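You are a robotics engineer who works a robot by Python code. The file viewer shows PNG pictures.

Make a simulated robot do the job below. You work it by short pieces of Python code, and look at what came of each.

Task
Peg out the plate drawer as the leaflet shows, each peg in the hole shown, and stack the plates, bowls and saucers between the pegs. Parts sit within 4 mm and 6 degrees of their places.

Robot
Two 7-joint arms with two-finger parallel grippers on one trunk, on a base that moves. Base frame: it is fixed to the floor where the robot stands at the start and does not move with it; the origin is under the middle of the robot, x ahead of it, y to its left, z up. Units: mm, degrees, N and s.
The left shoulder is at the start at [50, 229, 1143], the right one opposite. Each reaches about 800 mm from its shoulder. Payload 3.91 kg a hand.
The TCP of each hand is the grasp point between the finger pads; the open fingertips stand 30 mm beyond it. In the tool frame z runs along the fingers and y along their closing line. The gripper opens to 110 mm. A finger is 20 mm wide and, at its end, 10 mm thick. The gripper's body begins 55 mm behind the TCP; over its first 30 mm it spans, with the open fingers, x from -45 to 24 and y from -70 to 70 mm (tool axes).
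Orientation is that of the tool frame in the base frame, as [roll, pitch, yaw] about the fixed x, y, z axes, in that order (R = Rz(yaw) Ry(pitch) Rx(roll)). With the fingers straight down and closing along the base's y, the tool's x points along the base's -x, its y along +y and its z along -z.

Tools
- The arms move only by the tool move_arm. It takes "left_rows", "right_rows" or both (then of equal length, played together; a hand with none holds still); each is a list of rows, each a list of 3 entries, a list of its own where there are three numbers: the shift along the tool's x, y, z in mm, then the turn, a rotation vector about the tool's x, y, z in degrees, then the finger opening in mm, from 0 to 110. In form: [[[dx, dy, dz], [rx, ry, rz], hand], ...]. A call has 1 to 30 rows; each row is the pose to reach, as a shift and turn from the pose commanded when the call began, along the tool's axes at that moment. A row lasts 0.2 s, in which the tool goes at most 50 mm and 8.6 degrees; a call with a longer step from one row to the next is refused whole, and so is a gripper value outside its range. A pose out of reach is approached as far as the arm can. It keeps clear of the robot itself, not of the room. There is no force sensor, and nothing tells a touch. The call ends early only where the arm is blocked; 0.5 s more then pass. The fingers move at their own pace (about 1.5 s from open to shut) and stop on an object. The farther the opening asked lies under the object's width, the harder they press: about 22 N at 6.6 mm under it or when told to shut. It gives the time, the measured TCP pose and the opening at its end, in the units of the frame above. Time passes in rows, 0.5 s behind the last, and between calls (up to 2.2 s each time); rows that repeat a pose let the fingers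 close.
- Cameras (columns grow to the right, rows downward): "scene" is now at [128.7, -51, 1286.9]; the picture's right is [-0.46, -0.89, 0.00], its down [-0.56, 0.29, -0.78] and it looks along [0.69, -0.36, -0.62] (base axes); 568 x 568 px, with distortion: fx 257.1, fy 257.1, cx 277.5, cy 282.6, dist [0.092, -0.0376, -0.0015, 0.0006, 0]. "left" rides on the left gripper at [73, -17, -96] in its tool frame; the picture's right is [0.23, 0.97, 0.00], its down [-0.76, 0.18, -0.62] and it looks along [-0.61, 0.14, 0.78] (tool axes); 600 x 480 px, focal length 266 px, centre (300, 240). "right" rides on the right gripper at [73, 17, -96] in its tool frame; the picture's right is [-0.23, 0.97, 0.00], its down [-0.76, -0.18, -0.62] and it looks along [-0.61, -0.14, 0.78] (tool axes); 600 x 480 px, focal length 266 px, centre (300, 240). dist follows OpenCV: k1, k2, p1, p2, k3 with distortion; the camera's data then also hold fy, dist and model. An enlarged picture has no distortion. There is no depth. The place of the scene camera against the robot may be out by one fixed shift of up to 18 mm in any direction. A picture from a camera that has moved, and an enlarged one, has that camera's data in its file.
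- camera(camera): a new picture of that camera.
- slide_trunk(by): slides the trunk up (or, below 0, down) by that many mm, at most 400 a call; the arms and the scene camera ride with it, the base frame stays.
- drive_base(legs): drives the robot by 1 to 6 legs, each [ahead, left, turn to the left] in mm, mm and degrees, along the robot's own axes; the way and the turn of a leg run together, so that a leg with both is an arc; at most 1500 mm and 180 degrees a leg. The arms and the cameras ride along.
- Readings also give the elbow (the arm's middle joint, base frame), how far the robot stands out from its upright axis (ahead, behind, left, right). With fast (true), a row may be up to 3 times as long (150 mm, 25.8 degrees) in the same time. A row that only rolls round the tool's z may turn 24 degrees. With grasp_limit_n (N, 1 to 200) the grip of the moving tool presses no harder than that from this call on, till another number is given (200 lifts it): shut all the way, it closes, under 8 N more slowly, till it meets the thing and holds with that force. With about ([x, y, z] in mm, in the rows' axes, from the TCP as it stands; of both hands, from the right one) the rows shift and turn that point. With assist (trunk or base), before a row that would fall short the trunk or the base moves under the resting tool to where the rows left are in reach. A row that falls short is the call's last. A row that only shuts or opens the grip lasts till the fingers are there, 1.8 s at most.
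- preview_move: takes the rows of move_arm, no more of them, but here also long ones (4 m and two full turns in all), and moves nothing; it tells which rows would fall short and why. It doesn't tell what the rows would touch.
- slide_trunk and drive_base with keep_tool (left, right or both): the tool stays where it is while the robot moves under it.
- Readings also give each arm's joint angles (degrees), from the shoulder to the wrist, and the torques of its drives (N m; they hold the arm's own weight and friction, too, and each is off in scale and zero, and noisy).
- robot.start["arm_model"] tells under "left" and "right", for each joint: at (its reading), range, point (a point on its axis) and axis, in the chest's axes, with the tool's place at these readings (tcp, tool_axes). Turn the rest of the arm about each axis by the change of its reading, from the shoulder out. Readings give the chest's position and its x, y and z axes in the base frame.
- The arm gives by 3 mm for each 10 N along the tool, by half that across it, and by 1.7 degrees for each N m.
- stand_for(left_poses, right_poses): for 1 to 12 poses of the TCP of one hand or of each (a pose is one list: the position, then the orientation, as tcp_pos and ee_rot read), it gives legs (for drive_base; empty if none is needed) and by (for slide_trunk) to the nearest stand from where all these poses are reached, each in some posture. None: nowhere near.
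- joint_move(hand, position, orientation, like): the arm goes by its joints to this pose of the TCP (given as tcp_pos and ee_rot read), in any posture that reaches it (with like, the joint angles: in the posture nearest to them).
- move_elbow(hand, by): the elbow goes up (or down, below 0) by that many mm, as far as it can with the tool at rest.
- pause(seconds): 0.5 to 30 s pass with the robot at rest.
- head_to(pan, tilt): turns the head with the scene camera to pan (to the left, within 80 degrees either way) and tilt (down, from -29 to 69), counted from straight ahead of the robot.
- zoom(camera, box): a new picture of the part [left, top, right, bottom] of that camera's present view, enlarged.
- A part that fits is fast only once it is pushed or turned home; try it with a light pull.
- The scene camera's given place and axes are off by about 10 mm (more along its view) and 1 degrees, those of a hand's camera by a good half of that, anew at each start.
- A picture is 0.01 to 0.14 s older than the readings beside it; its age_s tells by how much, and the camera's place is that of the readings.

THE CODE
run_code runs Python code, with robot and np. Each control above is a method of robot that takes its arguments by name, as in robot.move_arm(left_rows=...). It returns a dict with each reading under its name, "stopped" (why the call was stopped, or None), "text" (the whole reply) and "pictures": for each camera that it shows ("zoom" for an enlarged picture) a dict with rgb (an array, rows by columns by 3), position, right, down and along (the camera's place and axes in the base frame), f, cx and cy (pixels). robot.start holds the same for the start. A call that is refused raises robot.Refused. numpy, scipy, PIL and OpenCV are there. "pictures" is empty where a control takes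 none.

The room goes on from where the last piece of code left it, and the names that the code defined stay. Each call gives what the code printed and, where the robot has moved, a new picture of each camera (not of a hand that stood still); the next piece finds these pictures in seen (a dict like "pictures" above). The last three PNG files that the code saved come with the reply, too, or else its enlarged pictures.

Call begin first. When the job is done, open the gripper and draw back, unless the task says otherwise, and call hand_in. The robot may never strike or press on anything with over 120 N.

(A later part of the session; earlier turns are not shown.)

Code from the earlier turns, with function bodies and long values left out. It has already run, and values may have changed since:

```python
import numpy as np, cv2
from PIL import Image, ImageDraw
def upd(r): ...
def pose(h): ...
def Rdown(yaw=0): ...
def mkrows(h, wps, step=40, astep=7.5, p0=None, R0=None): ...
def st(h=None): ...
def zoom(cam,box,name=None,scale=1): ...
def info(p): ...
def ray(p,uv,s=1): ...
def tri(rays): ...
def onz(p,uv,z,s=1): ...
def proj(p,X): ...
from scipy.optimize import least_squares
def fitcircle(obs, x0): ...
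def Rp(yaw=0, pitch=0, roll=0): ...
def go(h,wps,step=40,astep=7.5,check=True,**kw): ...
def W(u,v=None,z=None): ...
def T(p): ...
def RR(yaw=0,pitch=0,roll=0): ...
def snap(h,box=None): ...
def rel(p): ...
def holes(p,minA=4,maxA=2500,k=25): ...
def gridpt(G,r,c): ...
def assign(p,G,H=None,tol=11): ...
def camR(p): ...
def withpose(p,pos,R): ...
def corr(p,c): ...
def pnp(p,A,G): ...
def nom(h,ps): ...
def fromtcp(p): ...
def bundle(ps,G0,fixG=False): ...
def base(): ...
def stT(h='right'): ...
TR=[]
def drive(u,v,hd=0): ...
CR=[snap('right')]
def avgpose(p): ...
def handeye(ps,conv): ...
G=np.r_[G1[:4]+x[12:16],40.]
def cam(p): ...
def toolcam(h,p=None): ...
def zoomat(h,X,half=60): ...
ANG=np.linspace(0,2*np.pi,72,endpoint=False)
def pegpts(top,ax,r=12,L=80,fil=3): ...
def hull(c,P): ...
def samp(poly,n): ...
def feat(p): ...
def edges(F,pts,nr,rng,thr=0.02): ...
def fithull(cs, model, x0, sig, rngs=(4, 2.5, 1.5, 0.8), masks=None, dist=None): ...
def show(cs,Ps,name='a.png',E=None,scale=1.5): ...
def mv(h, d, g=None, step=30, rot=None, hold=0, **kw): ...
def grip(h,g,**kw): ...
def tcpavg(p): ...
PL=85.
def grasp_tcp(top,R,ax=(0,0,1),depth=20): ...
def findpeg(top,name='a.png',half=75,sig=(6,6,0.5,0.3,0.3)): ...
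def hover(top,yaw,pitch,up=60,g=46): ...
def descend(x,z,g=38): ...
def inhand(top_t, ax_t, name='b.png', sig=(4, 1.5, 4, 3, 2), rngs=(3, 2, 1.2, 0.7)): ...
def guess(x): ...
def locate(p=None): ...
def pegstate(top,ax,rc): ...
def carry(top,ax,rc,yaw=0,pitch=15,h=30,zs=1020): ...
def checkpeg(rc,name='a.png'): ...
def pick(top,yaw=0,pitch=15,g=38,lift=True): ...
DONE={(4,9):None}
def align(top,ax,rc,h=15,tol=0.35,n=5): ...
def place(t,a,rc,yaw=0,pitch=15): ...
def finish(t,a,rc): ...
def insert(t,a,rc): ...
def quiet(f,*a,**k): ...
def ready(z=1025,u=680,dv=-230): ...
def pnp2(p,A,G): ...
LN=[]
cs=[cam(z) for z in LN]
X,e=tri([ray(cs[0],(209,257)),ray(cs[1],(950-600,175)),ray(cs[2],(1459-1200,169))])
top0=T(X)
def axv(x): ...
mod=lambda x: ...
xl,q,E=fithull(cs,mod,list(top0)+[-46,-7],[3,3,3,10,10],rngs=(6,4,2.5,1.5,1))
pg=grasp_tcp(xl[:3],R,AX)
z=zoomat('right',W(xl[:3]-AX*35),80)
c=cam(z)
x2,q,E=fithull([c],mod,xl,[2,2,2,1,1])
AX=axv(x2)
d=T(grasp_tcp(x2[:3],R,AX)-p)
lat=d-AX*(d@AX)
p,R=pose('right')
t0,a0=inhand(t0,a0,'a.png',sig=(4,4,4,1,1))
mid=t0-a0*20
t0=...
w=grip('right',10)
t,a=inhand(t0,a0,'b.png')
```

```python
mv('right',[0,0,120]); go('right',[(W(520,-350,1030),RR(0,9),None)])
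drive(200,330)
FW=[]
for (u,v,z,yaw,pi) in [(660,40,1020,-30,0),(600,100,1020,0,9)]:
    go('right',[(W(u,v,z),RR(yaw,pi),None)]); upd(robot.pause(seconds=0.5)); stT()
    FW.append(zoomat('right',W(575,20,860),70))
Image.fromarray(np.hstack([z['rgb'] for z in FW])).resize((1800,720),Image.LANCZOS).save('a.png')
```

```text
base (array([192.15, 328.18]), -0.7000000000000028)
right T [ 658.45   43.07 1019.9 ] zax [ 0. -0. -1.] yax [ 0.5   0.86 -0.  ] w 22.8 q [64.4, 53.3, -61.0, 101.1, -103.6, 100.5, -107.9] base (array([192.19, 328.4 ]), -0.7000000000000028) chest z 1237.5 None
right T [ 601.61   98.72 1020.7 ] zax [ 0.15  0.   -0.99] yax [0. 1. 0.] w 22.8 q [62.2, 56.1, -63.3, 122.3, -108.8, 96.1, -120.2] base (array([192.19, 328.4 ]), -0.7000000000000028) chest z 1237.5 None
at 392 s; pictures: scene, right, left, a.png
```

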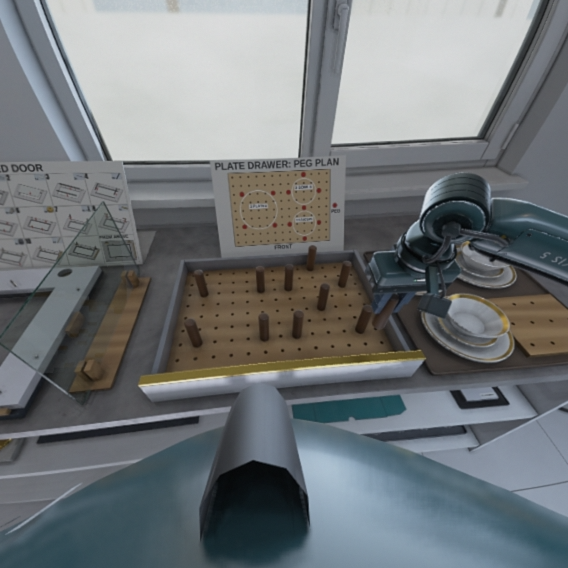

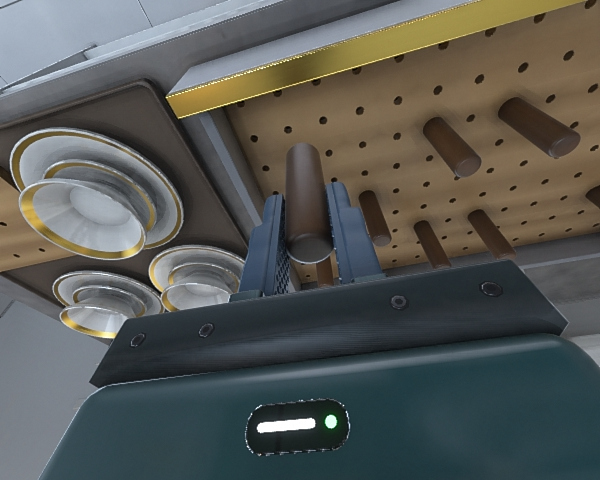

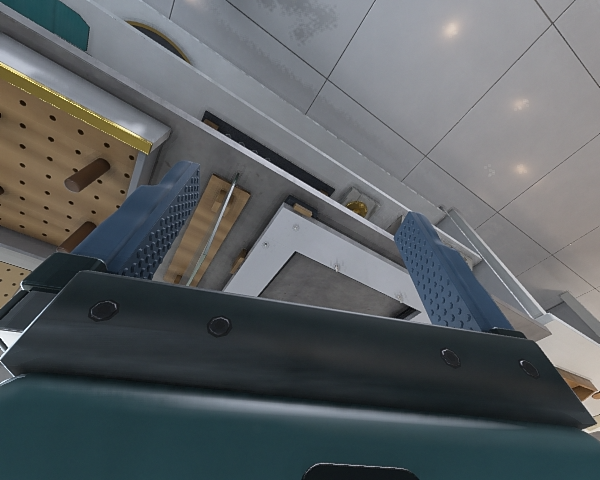

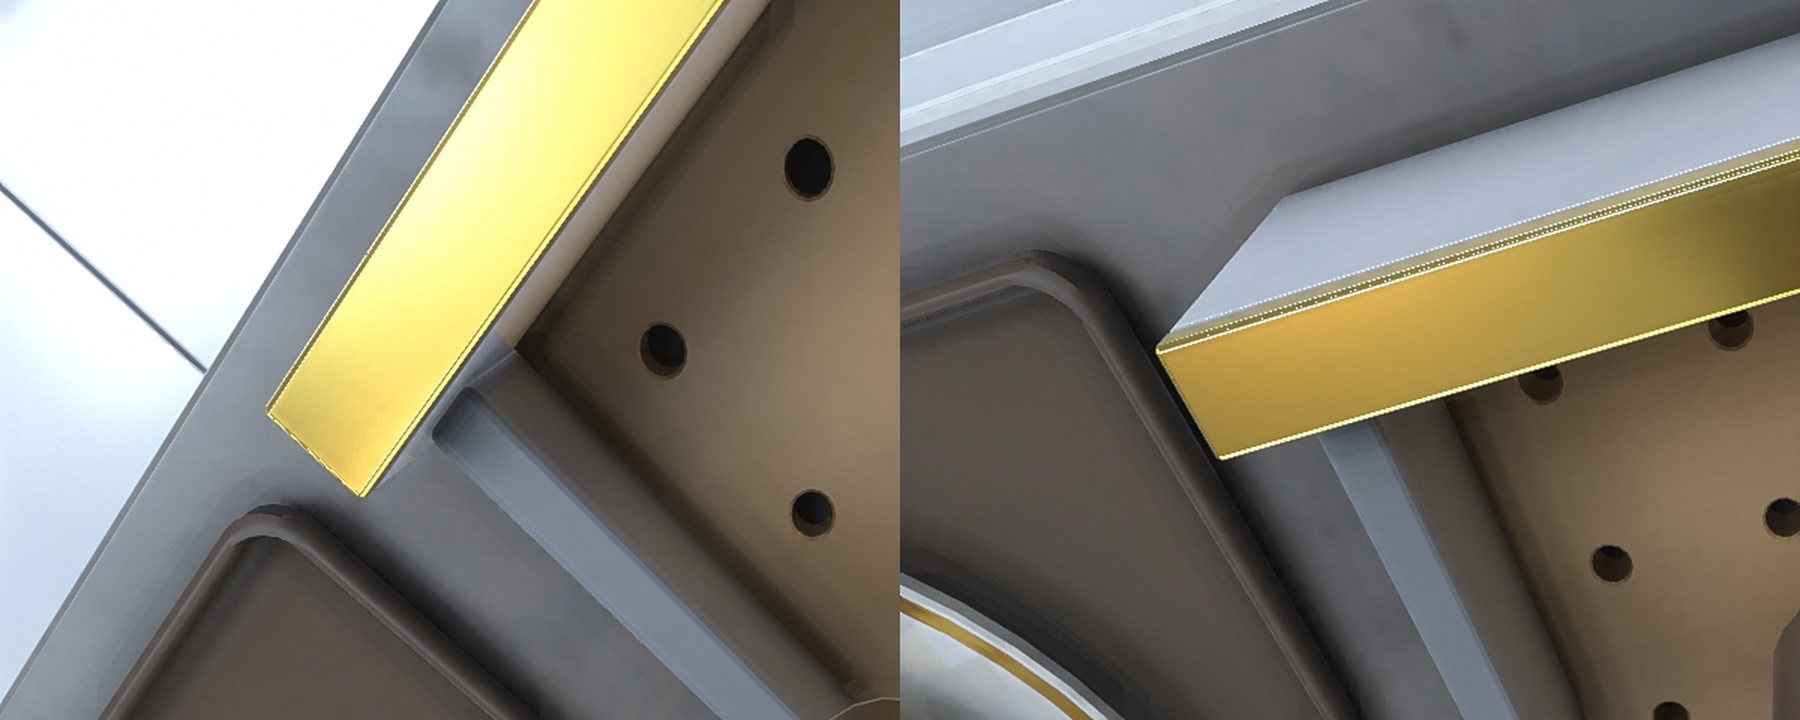

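```python
cs=[cam(z) for z in FW]
def grid_uv(X):
    d=T(X)[:2]-G[:2]; a=np.radians(G[3]); return np.array([d[0]*np.cos(a)+d[1]*np.sin(a),-d[0]*np.sin(a)+d[1]*np.cos(a),X[2]])
for nm,p1,p2 in [('outer',(268,414),(1158-900,351)),('inner',(362,495),(1222-900,459))]:
    X,e=tri([ray(cs[0],p1,1.5),ray(cs[1],p2,1.5)]); print(nm,T(X),grid_uv(X),e)
print('board corner',grid_uv(onz(cs[0],(514,348),G[2],1.5)),'panel foot',grid_uv(onz(cs[1],(1285-900,197),800,1.5)))
for zz in (855,860,865): print(zz,grid_uv(onz(cs[0],(468,388),zz,1.5)),grid_uv(onz(cs[1],(1375-900,420),zz,1.5)),grid_uv(onz(cs[0],(433,432),zz,1.5)))
carry(t,a,(8,9),0,9,h=80)
t,a=inhand(t,a,'a.png'); d,ax=pegstate(t,a,(8,9))
```

```text
outer [560.66  -1.14 879.51] [-196.25 -279.87  879.51] [0.1, 0.1]
inner [577.47   0.13 880.92] [-179.43 -278.82  880.92] [0.2, 0.2]
board corner [-178.63 -259.31  819.87] panel foot [-197.06 -278.64  800.  ]
855 [-178.23 -261.19  855.  ] [-170.99 -261.62  855.  ] [-178.55 -271.11  855.  ]
860 [-177.86 -259.78  860.  ] [-172.49 -259.77  860.  ] [-178.18 -269.51  860.  ]
865 [-177.49 -258.37  865.  ] [-173.98 -257.92  865.  ] [-177.8  -267.92  865.  ]
right T [590.92 158.57 976.5 ] zax [ 0.16  0.   -0.99] yax [-0.01  1.    0.  ] w 22.8 q [59.1, 46.4, -69.5, 122.1, -117.7, 95.1, -111.7] base (array([192.19, 328.4 ]), -0.7000000000000028) chest z 1237.5 None
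inhand top [-3.46  0.05 -9.29] ax [-0.1425, -0.0034, -0.9898] bottom [ 8.65  0.33 74.84] q 0.99 78
pin-hole [-0.08 -1.26] body above board 81.51 tilt [-0.89 -0.24] pnp 0.09 39 vs reading [ 0.63 -0.59  0.15]
at 394 s; pictures: scene, right, a.png
```

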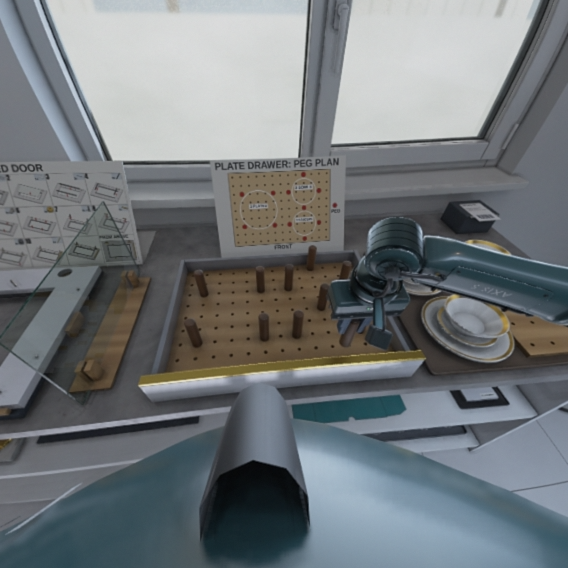

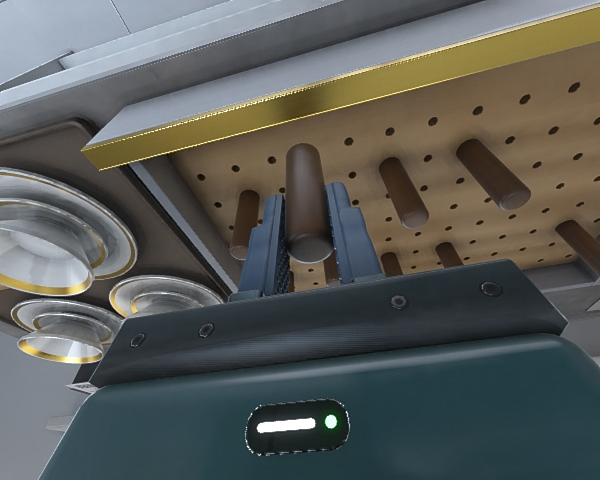

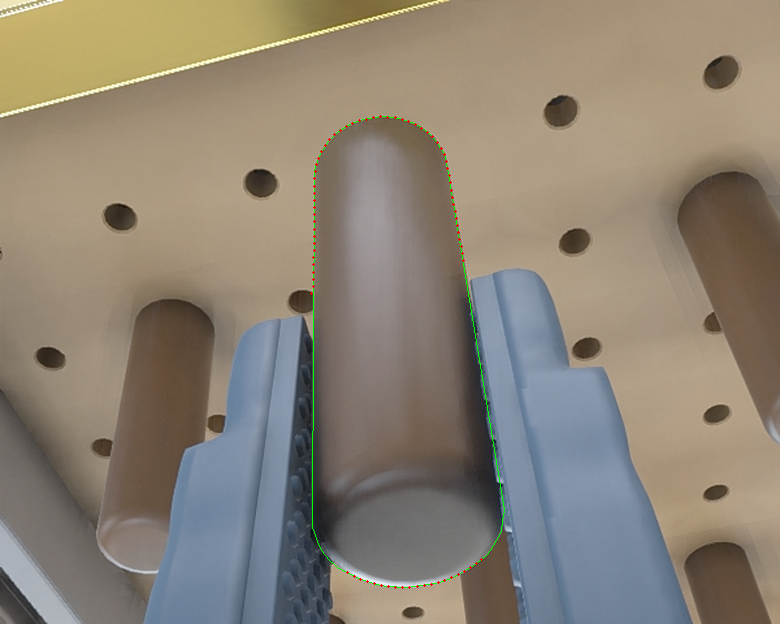

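```python
rc=(8,9)
mv('right',[0.9,1.4,-50],step=12,hold=1)
d=align(t,a,rc,h=13.5,tol=0.5,n=6)
mv('right',[0,0,7.5-d[2]],step=2,hold=1); d,_=pegstate(t,a,rc)
if d[2]<9:
    mv('right',[0,0,3-d[2]],step=3,hold=1); d,_=pegstate(t,a,rc)
    assert d[2]<6
    mv('right',[0,0,-5-d[2]],step=3,hold=1); d,_=pegstate(t,a,rc)
```

```text
pin-hole [0.93 0.95] body above board 29.40 tilt [-0.85 -0.26] pnp 0.1 24 vs reading [ 0.44 -0.12 -0.64]
pin-hole [ 0.72 -0.14] body above board 13.93 tilt [-0.81 -0.26] pnp 0.07 18 vs reading [ 1.1  -0.13 -0.23]
pin-hole [ 0.9  -0.07] body above board 8.39 tilt [-0.92 -0.29] pnp 0.07 18 vs reading [ 0.76 -0.27 -0.22]
pin-hole [ 1.44 -0.15] body above board 3.15 tilt [-1.19 -0.27] pnp 0.06 16 vs reading [ 0.23 -0.37  0.38]
pin-hole [ 1.48 -0.2 ] body above board -1.51 tilt [-1.18 -0.26] pnp 0.07 13 vs reading [-0.41 -0.07 -0.26]
at 399 s; pictures: scene, right
```

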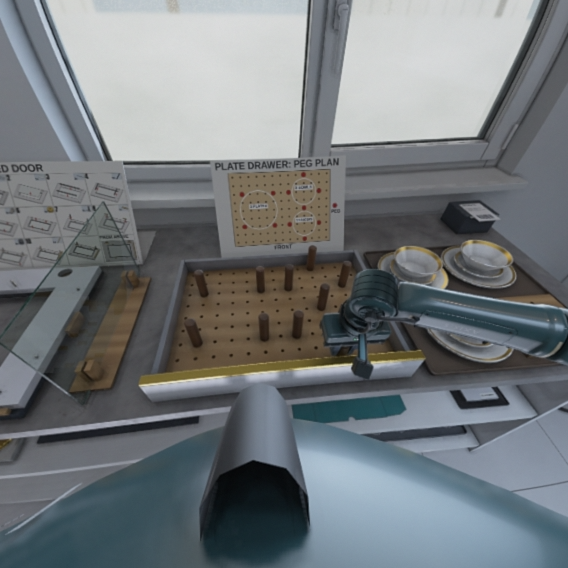

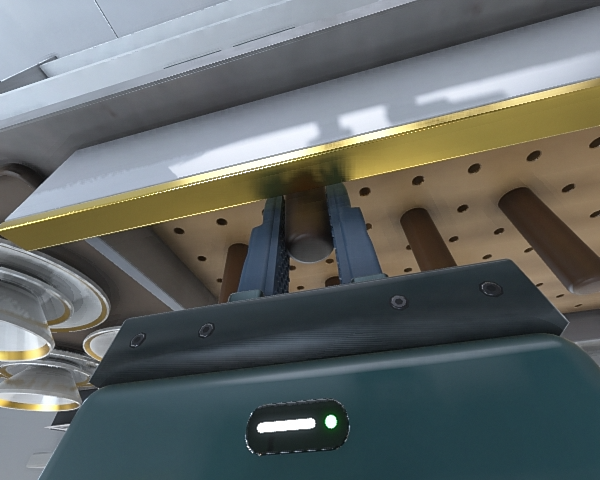

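```python
mv('right',[0,0,2]); grip('right',38); mv('right',[0,0,70],step=20)
go('right',[(W(640,190,990),RR(-55,0),60)]); upd(robot.pause(seconds=0.5)); stT()
DONE[rc]=checkpeg(rc,'a.png')
```

```text
right T [639.16 190.56 990.8 ] zax [-0.  0. -1.] yax [ 0.82  0.57 -0.  ] w 60.1 q [64.8, 34.4, -68.4, 103.3, -108.5, 100.7, -62.5] base (array([192.19, 328.4 ]), -0.7000000000000028) chest z 1237.6 None
placed (8, 9) bottom offset [ 0.16 -1.23 -1.21] lean deg [-0.02  0.32] q 0.84
at 404 s; pictures: scene, right, a.png
```

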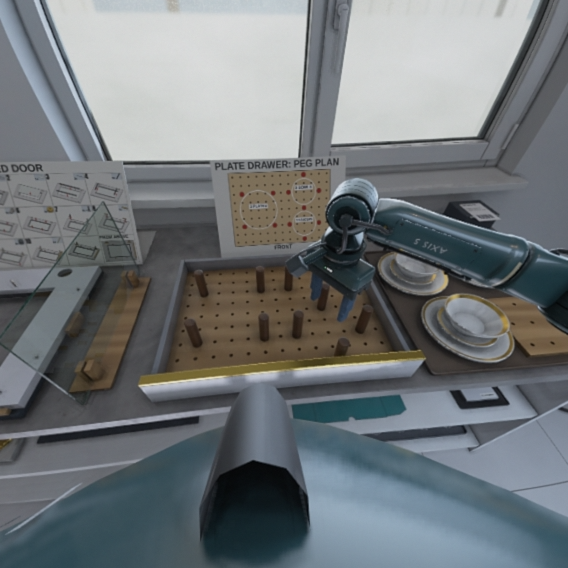

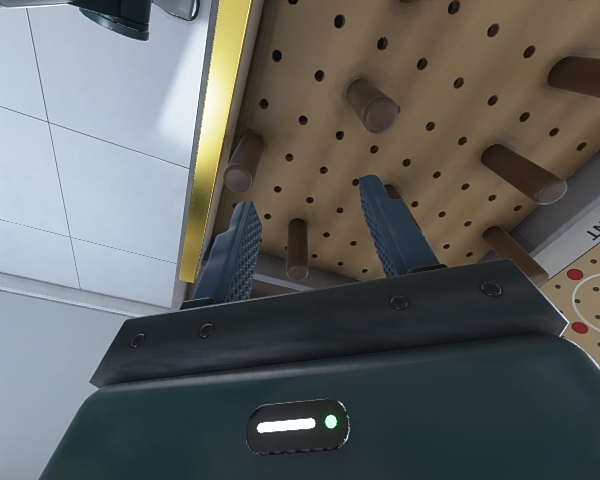

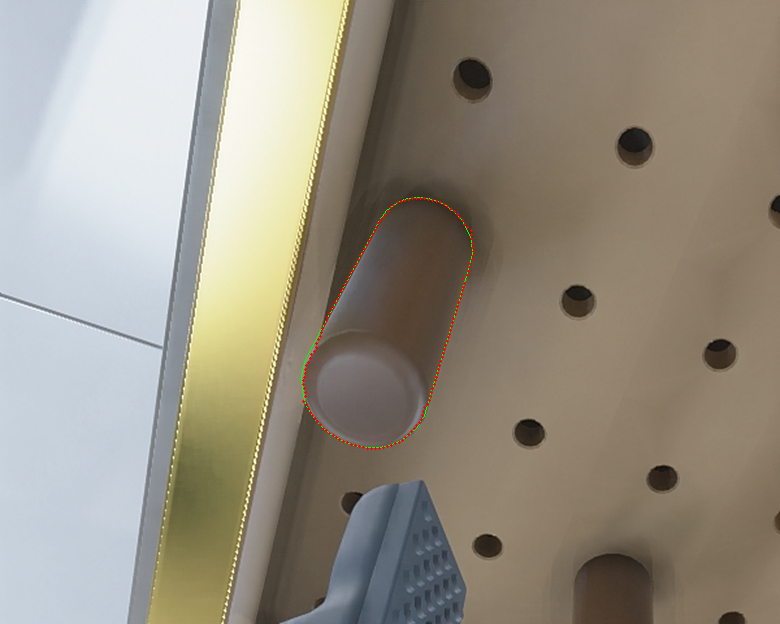

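```python
go('right',[(W(640,190,1030),None,None),(W(560,100,1030),RR(0,20),110)])
drive(10,30); stT()
def camgoto(campos,R):
    return W(campos)-R.apply(toolcam('right')['position'])
SV=[]
for zc in (880,822):
    R=RR(0,52); p=camgoto([345,-175,zc],R); print(T(p))
    go('right',[(p,R,110,30)]); upd(robot.pause(seconds=0.5)); stT()
    SV.append(zoomat('right',W(668,-180,845),72)); SV.append(zoomat('right',W(668,-235,830),40)); SV.append(zoomat('right',W(668,-125,830),40))
def upright(z,w=1200):
    # re-render with level horizon
    c=cam(z); al=c['along']+((z['rgb'].shape[1]/2-c['cx'])*c['right']+(z['rgb'].shape[0]/2-c['cy'])*c['down'])/c['f']; al/=np.linalg.norm(al)
    r=np.cross(al,[0,0,1]); r/=np.linalg.norm(r); dn=np.cross(al,r); s=w/z['rgb'].shape[1]; h=int(z['rgb'].shape[0]*s)
    q={'position':c['position'],'right':r,'down':dn,'along':al,'f':c['f']*s,'cx':w/2,'cy':h/2}
    K=lambda p:np.array([[p['f'],0,p['cx']],[0,p['f'],p['cy']],[0,0,1]]); M=lambda p:np.stack([p['right'],p['down'],p['along']])
    q['rgb']=cv2.warpPerspective(z['rgb'],K(q)@M(q)@M(c).T@np.linalg.inv(K(c)),(w,h),flags=cv2.INTER_CUBIC); return q
U=[upright(z) for z in SV]
Image.fromarray(U[0]['rgb']).save('a.png'); Image.fromarray(U[3]['rgb']).save('b.png'); Image.fromarray(U[4]['rgb']).save('c.png')
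```

```text
base (array([12.68, 27.76]), -0.7000000000000028)
right T [ 375.34 -197.18 1030.5 ] zax [ 0.35 -0.   -0.94] yax [ 0.  1. -0.] w 110.0 q [68.9, 65.4, -73.8, 139.0, -117.3, 87.9, -109.0] base (array([12.68, 27.76]), -0.7000000000000028) chest z 1235.2 None
[ 477.06 -189.08  877.21]
PREVIEW right hand would fall short: row 5, 6, 7 (row 5: joint 5 at its end (1 is at the shoulder); short by 6.0 mm and 1.0 degrees; another posture of the arm reaches the last pose; with assist the robot looks for a place from which the rows are in reach)
Traceback (most recent call last):
  File "code52", line 9, in <module>
    go('right',[(p,R,110,30)]); upd(robot.pause(seconds=0.5)); stT()
    ~~^^^^^^^^^^^^^^^^^^^^^^^^
  File "code7", line 12, in go
    print('PREVIEW',t); raise RuntimeError('reach')
                        ^^^^^^^^^^^^^^^^^^^^^^^^^^^
RuntimeError: reach
at 410 s; pictures: scene, right, left
```

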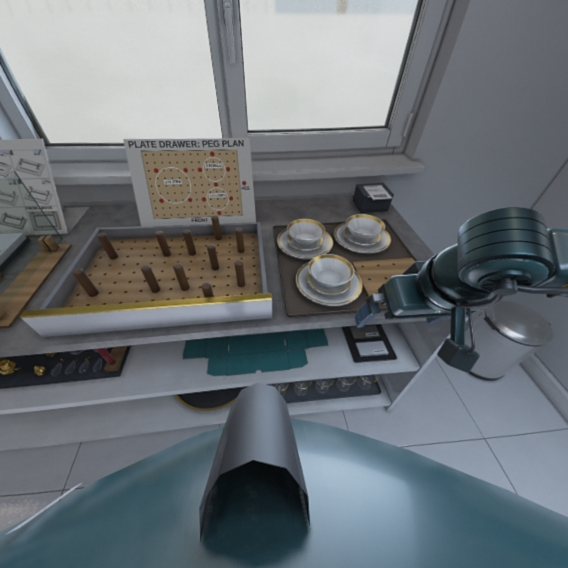

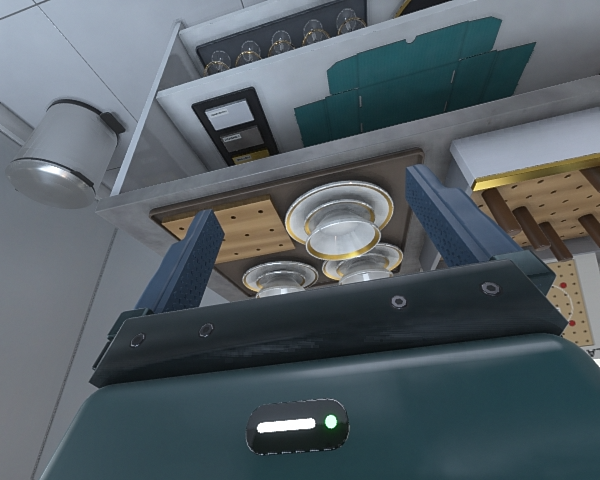

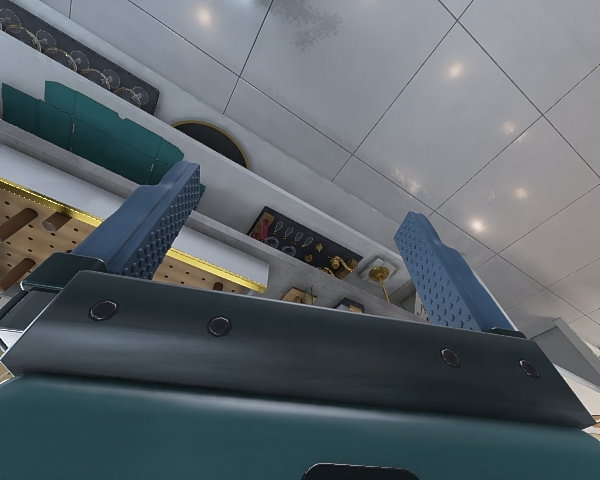

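```python
upd(robot.slide_trunk(by=-120)); stT()
SV=[]
for zc in (880,822):
    R=RR(15,50); p=camgoto([345,-250,zc],R); print(T(p))
    go('right',[(p,R,110,30)]); upd(robot.pause(seconds=0.5)); stT()
    SV.append(zoomat('right',W(668,-180,845),72)); SV.append(zoomat('right',W(680,-235,830),40)); SV.append(zoomat('right',W(660,-125,830),40))
def upright(z,w=1200):
    c=cam(z) if z.get('hand') in ('left','right') else z
    al=c['along']+((z['rgb'].shape[1]/2-c['cx'])*c['right']+(z['rgb'].shape[0]/2-c['cy'])*c['down'])/c['f']; al/=np.linalg.norm(al)
    r=np.cross(al,[0,0,1]); r/=np.linalg.norm(r); dn=np.cross(al,r); s=w/z['rgb'].shape[1]; h=int(z['rgb'].shape[0]*s)
    q={'position':c['position'],'right':r,'down':dn,'along':al,'f':c['f']*s,'cx':w/2,'cy':h/2}
    K=lambda p:np.array([[p['f'],0,p['cx']],[0,p['f'],p['cy']],[0,0,1]]); M=lambda p:np.stack([p['right'],p['down'],p['along']])
    q['rgb']=cv2.warpPerspective(z['rgb'],K(q)@M(q)@M(c).T@np.linalg.inv(K(c)),(w,h),flags=cv2.INTER_CUBIC); return q
U=[upright(z) for z in SV]
Image.fromarray(U[0]['rgb']).save('a.png'); Image.fromarray(U[3]['rgb']).save('b.png'); Image.fromarray(U[4]['rgb']).save('c.png')
```

```text
right T [ 375.93 -198.05  910.  ] zax [ 0.35 -0.   -0.94] yax [ 0.  1. -0.] w 110.0 q [69.2, 65.4, -74.0, 139.0, -117.1, 87.9, -108.9] base (array([12.55, 27.51]), -0.7000000000000028) chest z 1114.7 None
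[ 476.04 -229.47  872.6 ]
right T [ 475.58 -230.11  872.2 ] zax [ 0.74  0.2  -0.65] yax [-0.26  0.97 -0.  ] w 110.0 q [55.3, 73.6, -77.4, 126.8, -152.5, 44.7, -120.3] base (array([12.55, 27.51]), -0.7000000000000028) chest z 1114.7 None
[ 476.04 -229.47  814.6 ]
right T [ 474.49 -226.99  815.8 ] zax [ 0.74  0.2  -0.65] yax [-0.26  0.97 -0.  ] w 110.0 q [39.7, 68.8, -69.9, 121.0, -163.1, 41.4, -118.3] base (array([12.55, 27.51]), -0.7000000000000028) chest z 1116.6 None
at 415 s; pictures: scene, right, left, a.png, b.png, c.png
```

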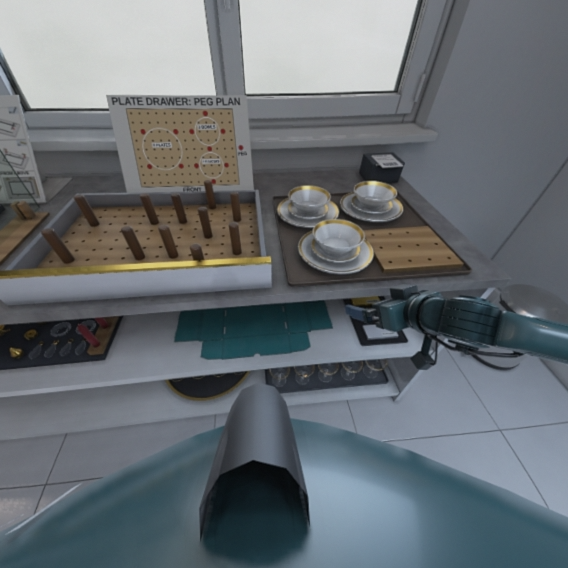

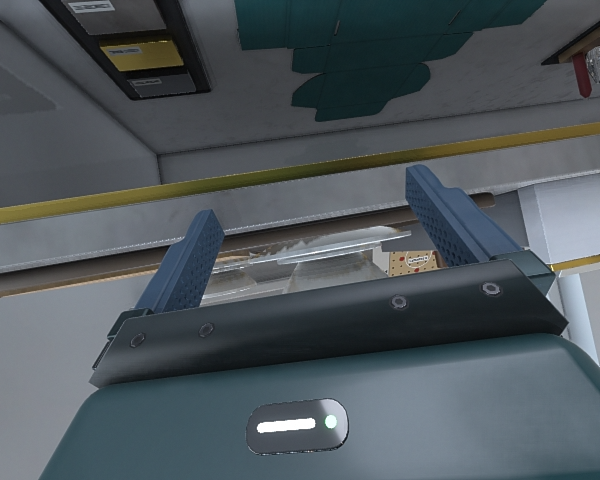

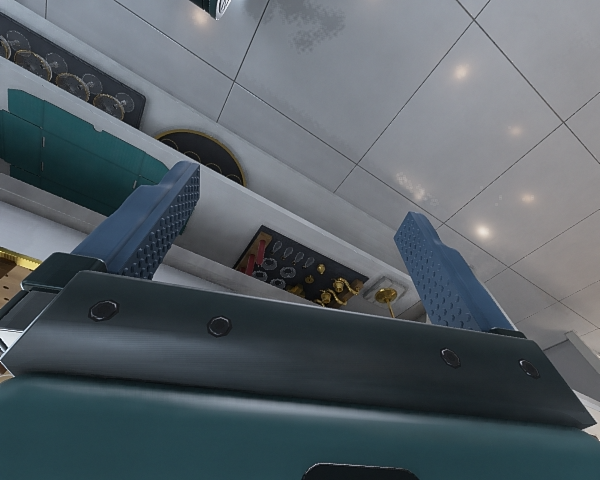

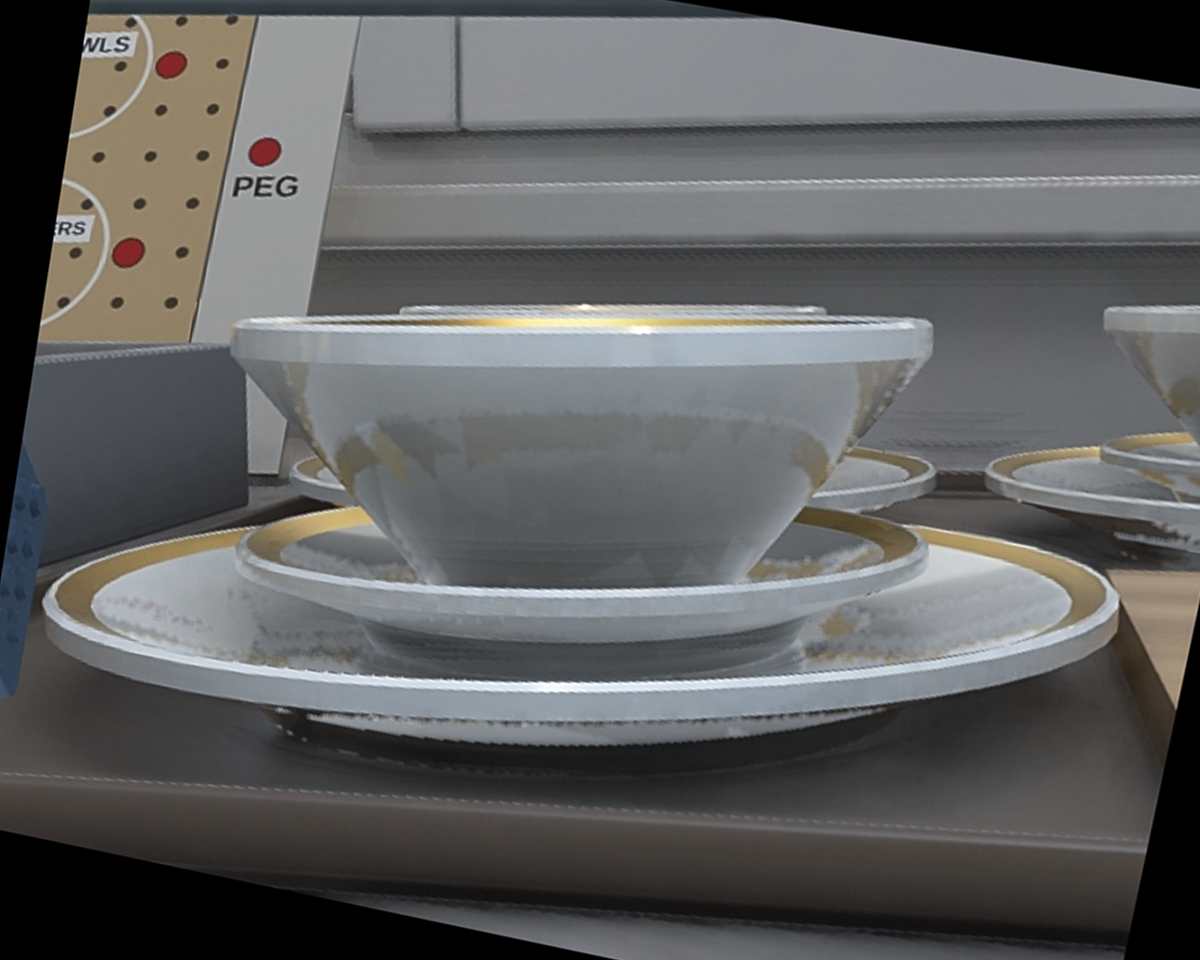

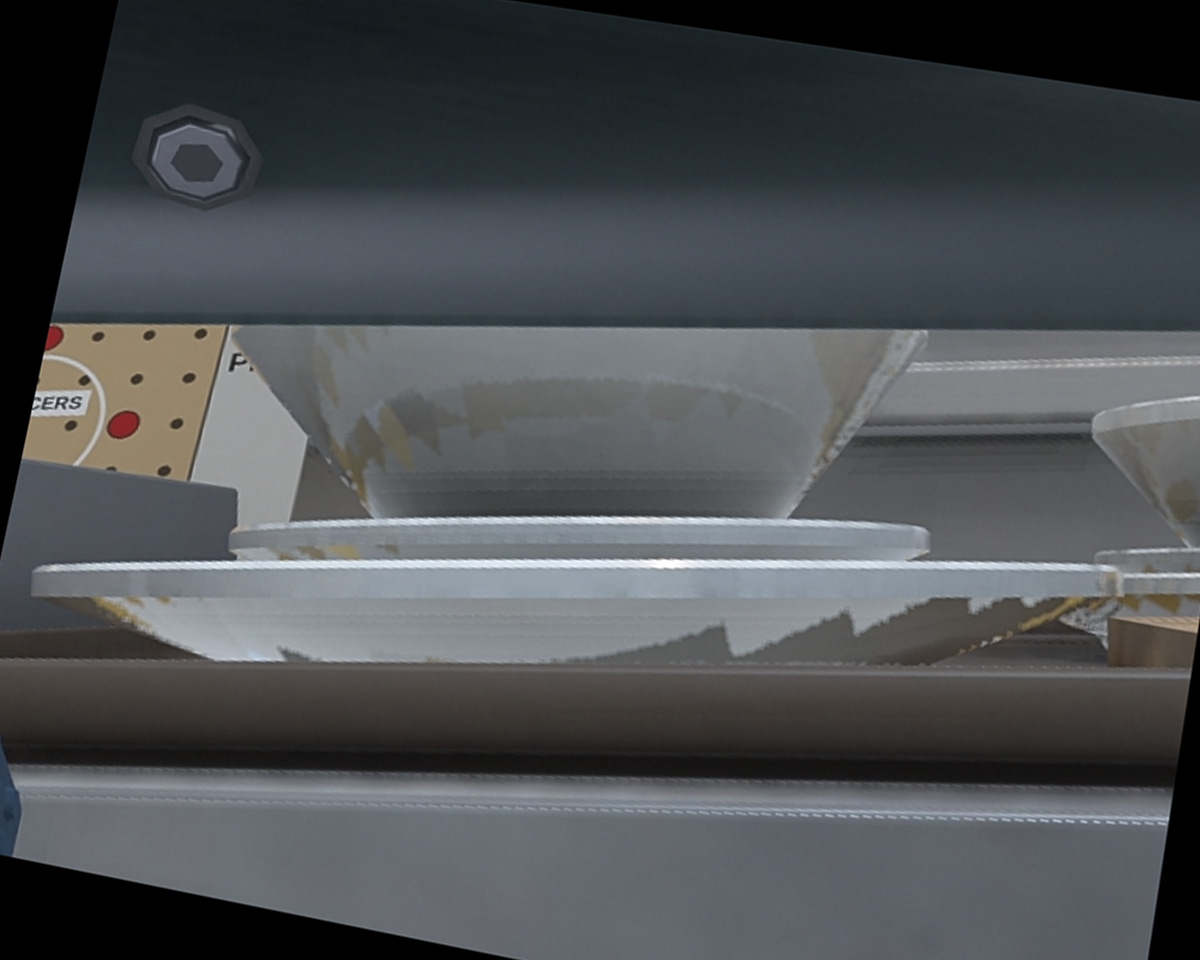

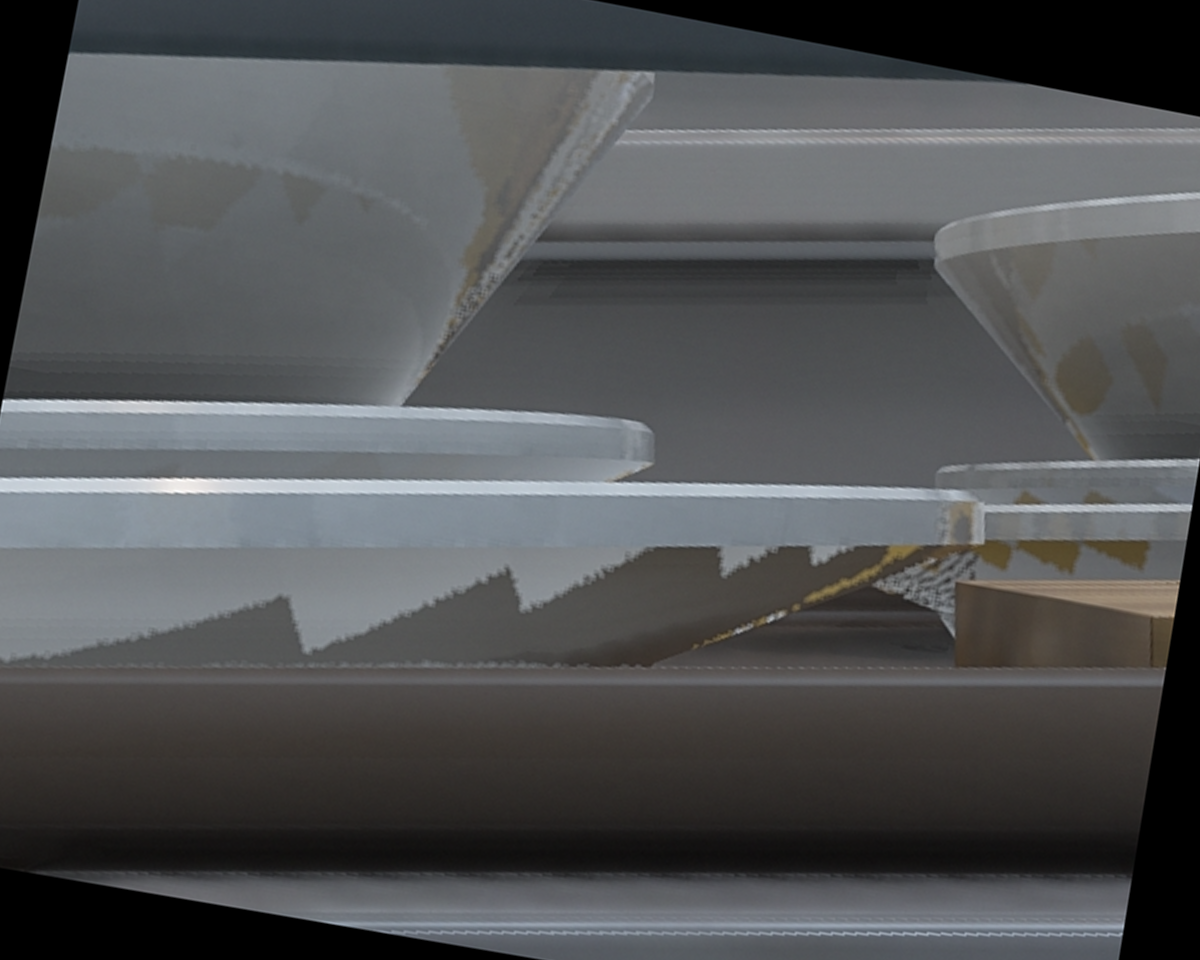

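```python
def rz(q,uv,cen):
    # silhouette point -> (radius, z) about the vertical axis through cen (table frame)
    o,d=ray(q,uv); c=W(cen[0],cen[1],0); s=((c-o)[:2]@d[:2])/(d[:2]@d[:2]); X=o+d*s
    return np.array([np.cross(np.r_[d[:2]/np.linalg.norm(d[:2]),0],np.r_[(X-c)[:2],0])[2],X[2]])
# centres from top views
def circfit(obs,x0):
    def res(x):
        return [np.hypot(*(T(onz(p,uv,x[2],s))[:2]-x[:2]))-x[3] for p,uvs,s in obs for uv in uvs]
    r=least_squares(res,x0); return r.x,np.std(r.fun)
def discpts(c,r,h=4,n=(0,0,1)):
    n=np.array(n,float); n/=np.linalg.norm(n); e1=np.cross(n,[0.3,0.9,0.1]); e1/=np.linalg.norm(e1); e2=np.cross(n,e1)
    circ=np.cos(ANG)[:,None]*e1+np.sin(ANG)[:,None]*e2
    return np.concatenate([c+circ*(r-0.8),c-n*0.8+circ*r,c-n*h+circ*r])
C=[cam(p) for p in TR]+[cam(CR[0])]
def featg(p):
    p['feat']=np.log(cv2.GaussianBlur(p['rgb'].astype(np.float32),(0,0),0.7).mean(2)+12); return p
for c in C: featg(c)
mod=lambda x:discpts(W(x[:3]),x[3],4.5)
xp,q,E=fithull(C,mod,[668,-180,828,96],[10,10,5,5],rngs=(6,4,2.5,1.5)); print(xp,q)
show(C[:3],[mod(xp)],'a.png',E,scale=1.2)
cen=xp[:2]
for nm,qq,uvs in [('bowl',U[0],[(231,320),(232,353),(300,440),(428,583),(933,320),(932,355),(745,582)]),('sau',U[0],[(235,545),(236,570),(929,545),(928,570)]),('plate',U[0],[(43,598),(45,628),(1120,598),(1118,625)]),
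  ('low',U[3],[(32,568),(32,594),(215,660),(230,533),(230,552),(930,533),(930,552),(372,518),(788,518),(1119,570),(1119,593),(920,665)]),
  ('low2',U[4],[(983,498),(983,543),(650,665),(654,428),(654,462),(615,481),(403,404),(654,100)])]:
    print(nm,[np.round(rz(qq,uv,cen),1).tolist() for uv in uvs])
```

```text
[ 666.48 -178.15  826.87   97.37] 0.578125
bowl [[64.4, 874.5], [64.3, 868.7], [52.6, 852.7], [29.6, 825.4], [-63.4, 874.5], [-63.4, 868.3], [-29.9, 825.5]]
sau [[64.6, 834.1], [64.5, 829.5], [-63.5, 833.9], [-63.4, 829.3]]
plate [[97.6, 827.2], [97.4, 822.0], [-96.7, 826.9], [-96.5, 822.1]]
low [[98.5, 827.1], [98.4, 822.7], [67.5, 811.0], [65.2, 833.6], [65.2, 830.2], [-62.9, 833.6], [-62.9, 830.2], [39.8, 836.6], [-37.3, 836.7], [-95.1, 826.8], [-95.1, 822.9], [-60.9, 809.9]]
low2 [[-95.7, 827.0], [-95.7, 822.5], [-62.4, 810.1], [-62.8, 834.2], [-62.8, 830.8], [-58.8, 828.8], [-37.1, 836.8], [-62.8, 867.7]]
at 415 s; pictures: none, as the robot has not moved
```

```python
def circ3(c,n,r,N=180):
    n=np.array(n,float); n/=np.linalg.norm(n); e1=np.cross(n,[0.3,0.9,0.1]); e1/=np.linalg.norm(e1); e2=np.cross(n,e1)
    a=np.linspace(0,2*np.pi,N,endpoint=False); E=np.cos(a)[:,None]*e1+np.sin(a)[:,None]*e2
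    return c+E*r,E
def gold(p):
    if 'gold' not in p:
        im=cv2.GaussianBlur(p['rgb'].astype(np.float32),(0,0),0.6); l=np.log(im+25); p['gold']=0.5*(l[...,0]+l[...,1])-l[...,2]
    return p['gold']
def goldedges(c,cen,n,r,rng,thr=0.1):
    P,E=circ3(cen,n,r); uv=proj(c,P); tg=np.roll(uv,-1,0)-np.roll(uv,1,0); tg/=np.linalg.norm(tg,axis=1)[:,None]
    nr=np.stack([tg[:,1],-tg[:,0]],1); nr*=np.sign(((proj(c,P+E*0.5)-uv)*nr).sum(1))[:,None]
    dep=(P-c['position'])@c['along']; sc=c['f']/np.maximum(dep,20)
    F=gold(c); ts=np.linspace(-1,1,41)[None,:]*np.maximum(2.5,rng*sc)[:,None]
    S_=lambda t:cv2.remap(F,(uv[:,0,None]+t*nr[:,0,None]).astype(np.float32),(uv[:,1,None]+t*nr[:,1,None]).astype(np.float32),cv2.INTER_LINEAR,borderMode=cv2.BORDER_REPLICATE)
    g=S_(ts-0.9)-S_(ts+0.9); w=np.exp(-0.5*np.linspace(-1,1,41)**2/0.8)
    i=np.argmax(g*w,1); k=np.arange(len(i)); ok=(i>0)&(i<40)&(g[k,i]>thr)&(dep>25)
    e=uv+nr*ts[k,i][:,None]; H,Wd=F.shape
    ok&=(uv[:,0]>3)&(uv[:,1]>3)&(uv[:,0]<Wd-4)&(uv[:,1]<H-4)
    return e,nr,sc,ok
def fitrim(cs,model,x0,sig,rngs=(6,4,2.5,1.5,1),masks=None):
    # model(x)->(centre,normal,radius) of the gold band's outer edge
    x=np.array(x0,float); x0=x.copy(); sig=np.array(sig,float)
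    for rg in rngs:
        D=[]
        for j,c in enumerate(cs):
            e,nr,sc,ok=goldedges(c,*model(x),rg)
            if masks is not None: ok&=masks[j](e)
            D.append((e,nr,sc,ok))
        def f(x):
            P,_=circ3(*model(x)); return np.r_[np.concatenate([(((proj(c,P)-e)*nr).sum(1)/sc)[ok] for c,(e,nr,sc,ok) in zip(cs,D)]),(x-x0)/sig*0.3]
        r=least_squares(f,x,loss='cauchy',f_scale=max(0.15,rg*0.2)); x=r.x
    res=r.fun[:-len(x)]
    return x,(round(float(np.mean(np.abs(res)<0.4)),2),len(res)),[d[0][d[3]] for d in D]
def showc(cs,circs,name='a.png',E=None,scale=1.5):
    ims=[]
    for j,c in enumerate(cs):
        a=c['rgb']; im=Image.fromarray(a).resize((int(a.shape[1]*scale),int(a.shape[0]*scale)),Image.LANCZOS); d=ImageDraw.Draw(im)
        for ci in circs:
            P=circ3(*ci)[0]; ok=((P-c['position'])@c['along'])>20; poly=(proj(c,P)+0.5)*scale-0.5
            for k in range(len(P)):
                if ok[k] and ok[k-1]: d.line([tuple(poly[k-1]),tuple(poly[k])],fill=(0,255,0))
        if E is not None:
            for e in (E[j]+0.5)*scale-0.5: d.ellipse([e[0]-1,e[1]-1,e[0]+1,e[1]+1],fill='red')
        ims.append(np.array(im))
    h=max(i.shape[0] for i in ims); ims=[np.pad(i,((0,h-i.shape[0]),(0,0),(0,0))) for i in ims]
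    Image.fromarray(np.hstack(ims)).save(name)
go('right',[(W(440,-230,920),RR(10,35),None,30),(W(440,-230,960),RR(0,5),None)])
upd(robot.slide_trunk(by=130)); drive(235,-20); stT()
BV=[]
for (u,v,z,yaw,pi) in [(660,-200,1080,0,0),(800,-150,1080,0,0),(800,-340,1070,0,0),(720,-260,1120,0,5)]:
    go('right',[(W(u,v,z),RR(yaw,pi),None)]); upd(robot.pause(seconds=0.5)); BV.append(snap('right',[100,0,500,320]))
B=[cam(p) for p in BV]
for nm,uv in [('F',(657,305)),('BL',(736,507)),('BR',(524,552))]: print(nm,T(onz(C[1],uv,874,2)))
Image.fromarray(np.vstack([np.hstack([p['rgb'] for p in BV[:2]]),np.hstack([p['rgb'] for p in BV[2:]])])).save('a.png')
```

```text
base (array([233.44, -17.91]), -0.8000000000000007)
right T [ 662.23 -276.31 1086.3 ] zax [ 0.09  0.   -1.  ] yax [0. 1. 0.] w 110.0 q [73.8, 57.2, -63.6, 113.5, -97.4, 101.7, -127.6] base (array([233.44, -17.91]), -0.8000000000000007) chest z 1243.1 None
F [ 660.43 -177.56  874.  ]
BL [ 861.37 -138.78  874.  ]
BR [ 870.99 -344.53  874.  ]
at 430 s; pictures: scene, right, left, a.png
```

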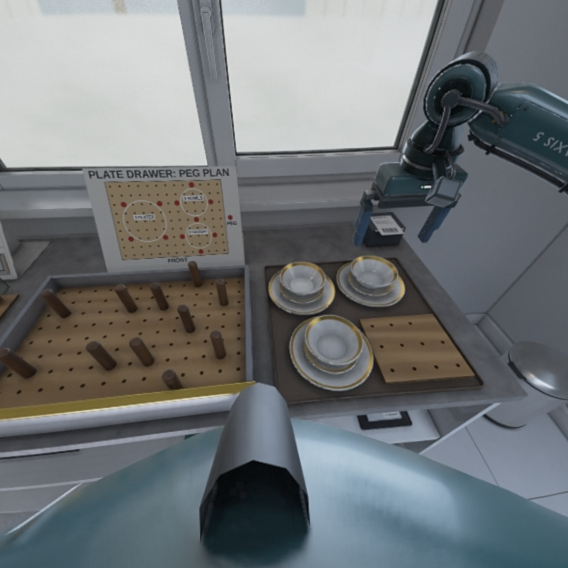

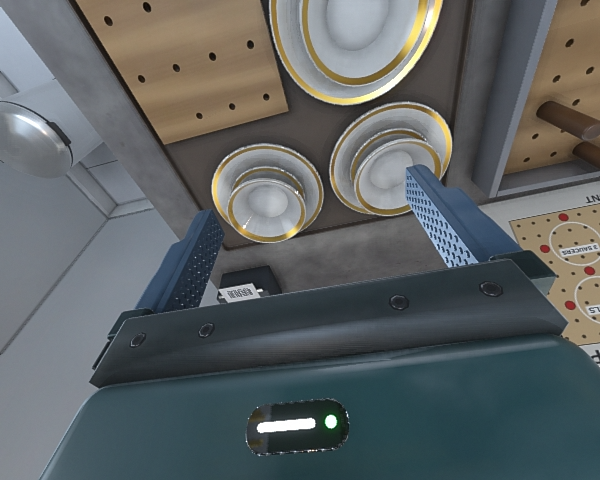

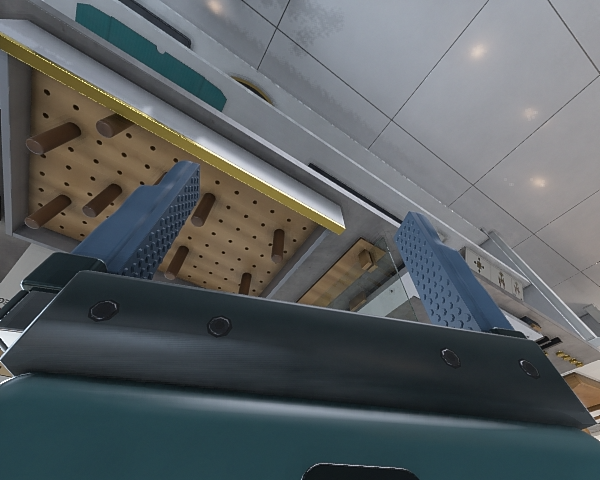

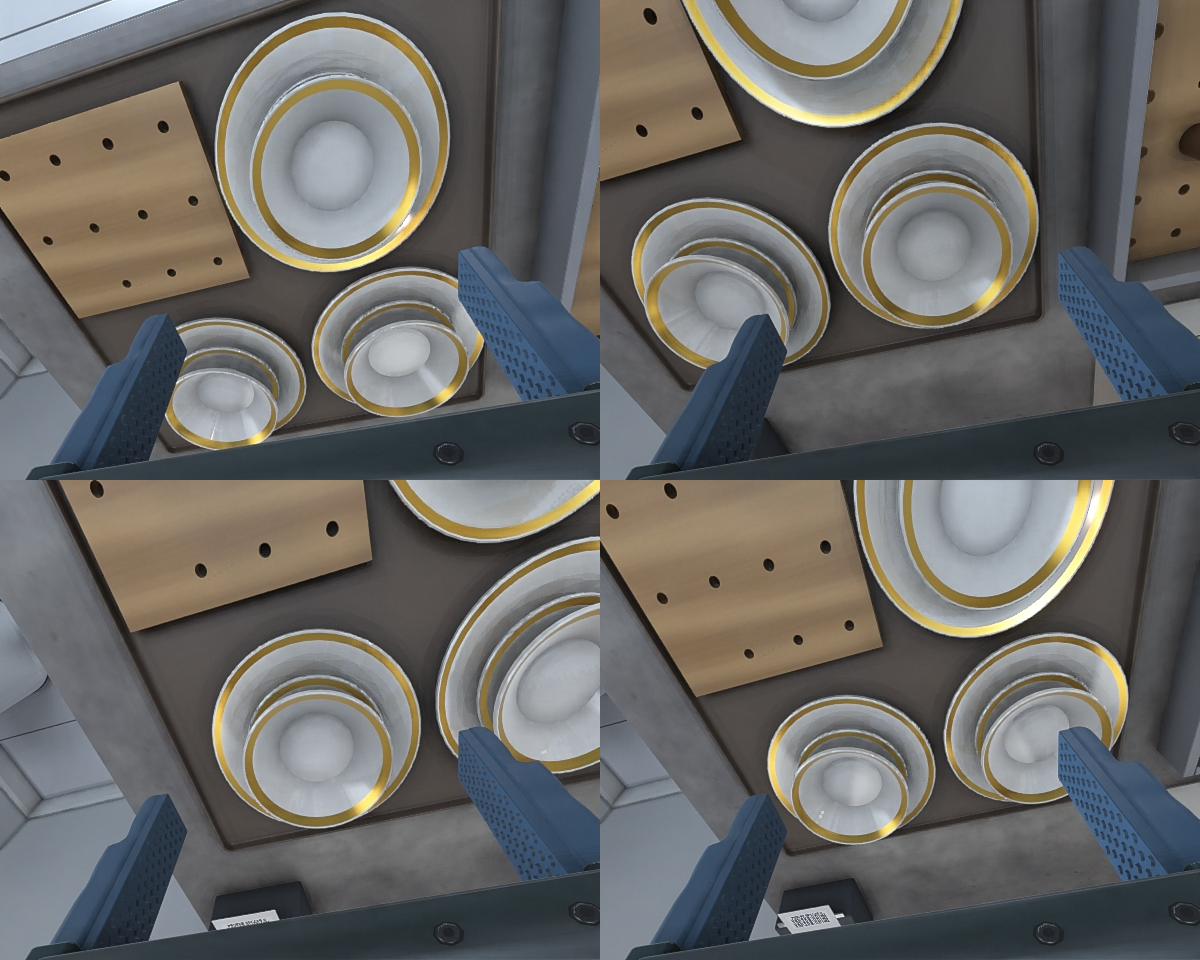

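```python
UP=np.array([0,0,1.])
flat=lambda x:(W(x[:3]),UP,x[3])
SET={}
ci=[]
for nm,c0 in [('F',(665,-178)),('BL',(861,-139)),('BR',(868,-345))]:
    xp,q,E=fitrim(B+C,flat,[*c0,826,94],[10,10,3,3],rngs=(9,6,4,2.5,1.5,1)); print(nm,'plate',xp,q)
    xb,q,E=fitrim(B+C,flat,[*xp[:2],873,62],[10,10,3,3],rngs=(5,4,2.5,1.5,1)); print(nm,'bowl',xb,q)
    SET[nm]={'plate':xp,'bowl':xb}; ci+=[flat(xp),flat(xb)]
showc(B[:2],ci,'a.png'); showc(B[2:],ci,'b.png')
```

```text
F plate [ 666.79 -177.56  825.99   94.46] (0.68, 1020)
F bowl [ 666.66 -177.53  870.88   61.6 ] (0.66, 1015)
BL plate [ 871.71 -139.87  825.26   94.56] (0.51, 1065)
BL bowl [ 871.19 -139.83  871.65   61.43] (0.59, 861)
BR plate [ 882.65 -348.35  825.2    94.68] (0.56, 1053)
BR bowl [ 882.12 -347.82  871.58   61.44] (0.62, 960)
at 430 s; pictures: a.png, b.png
```

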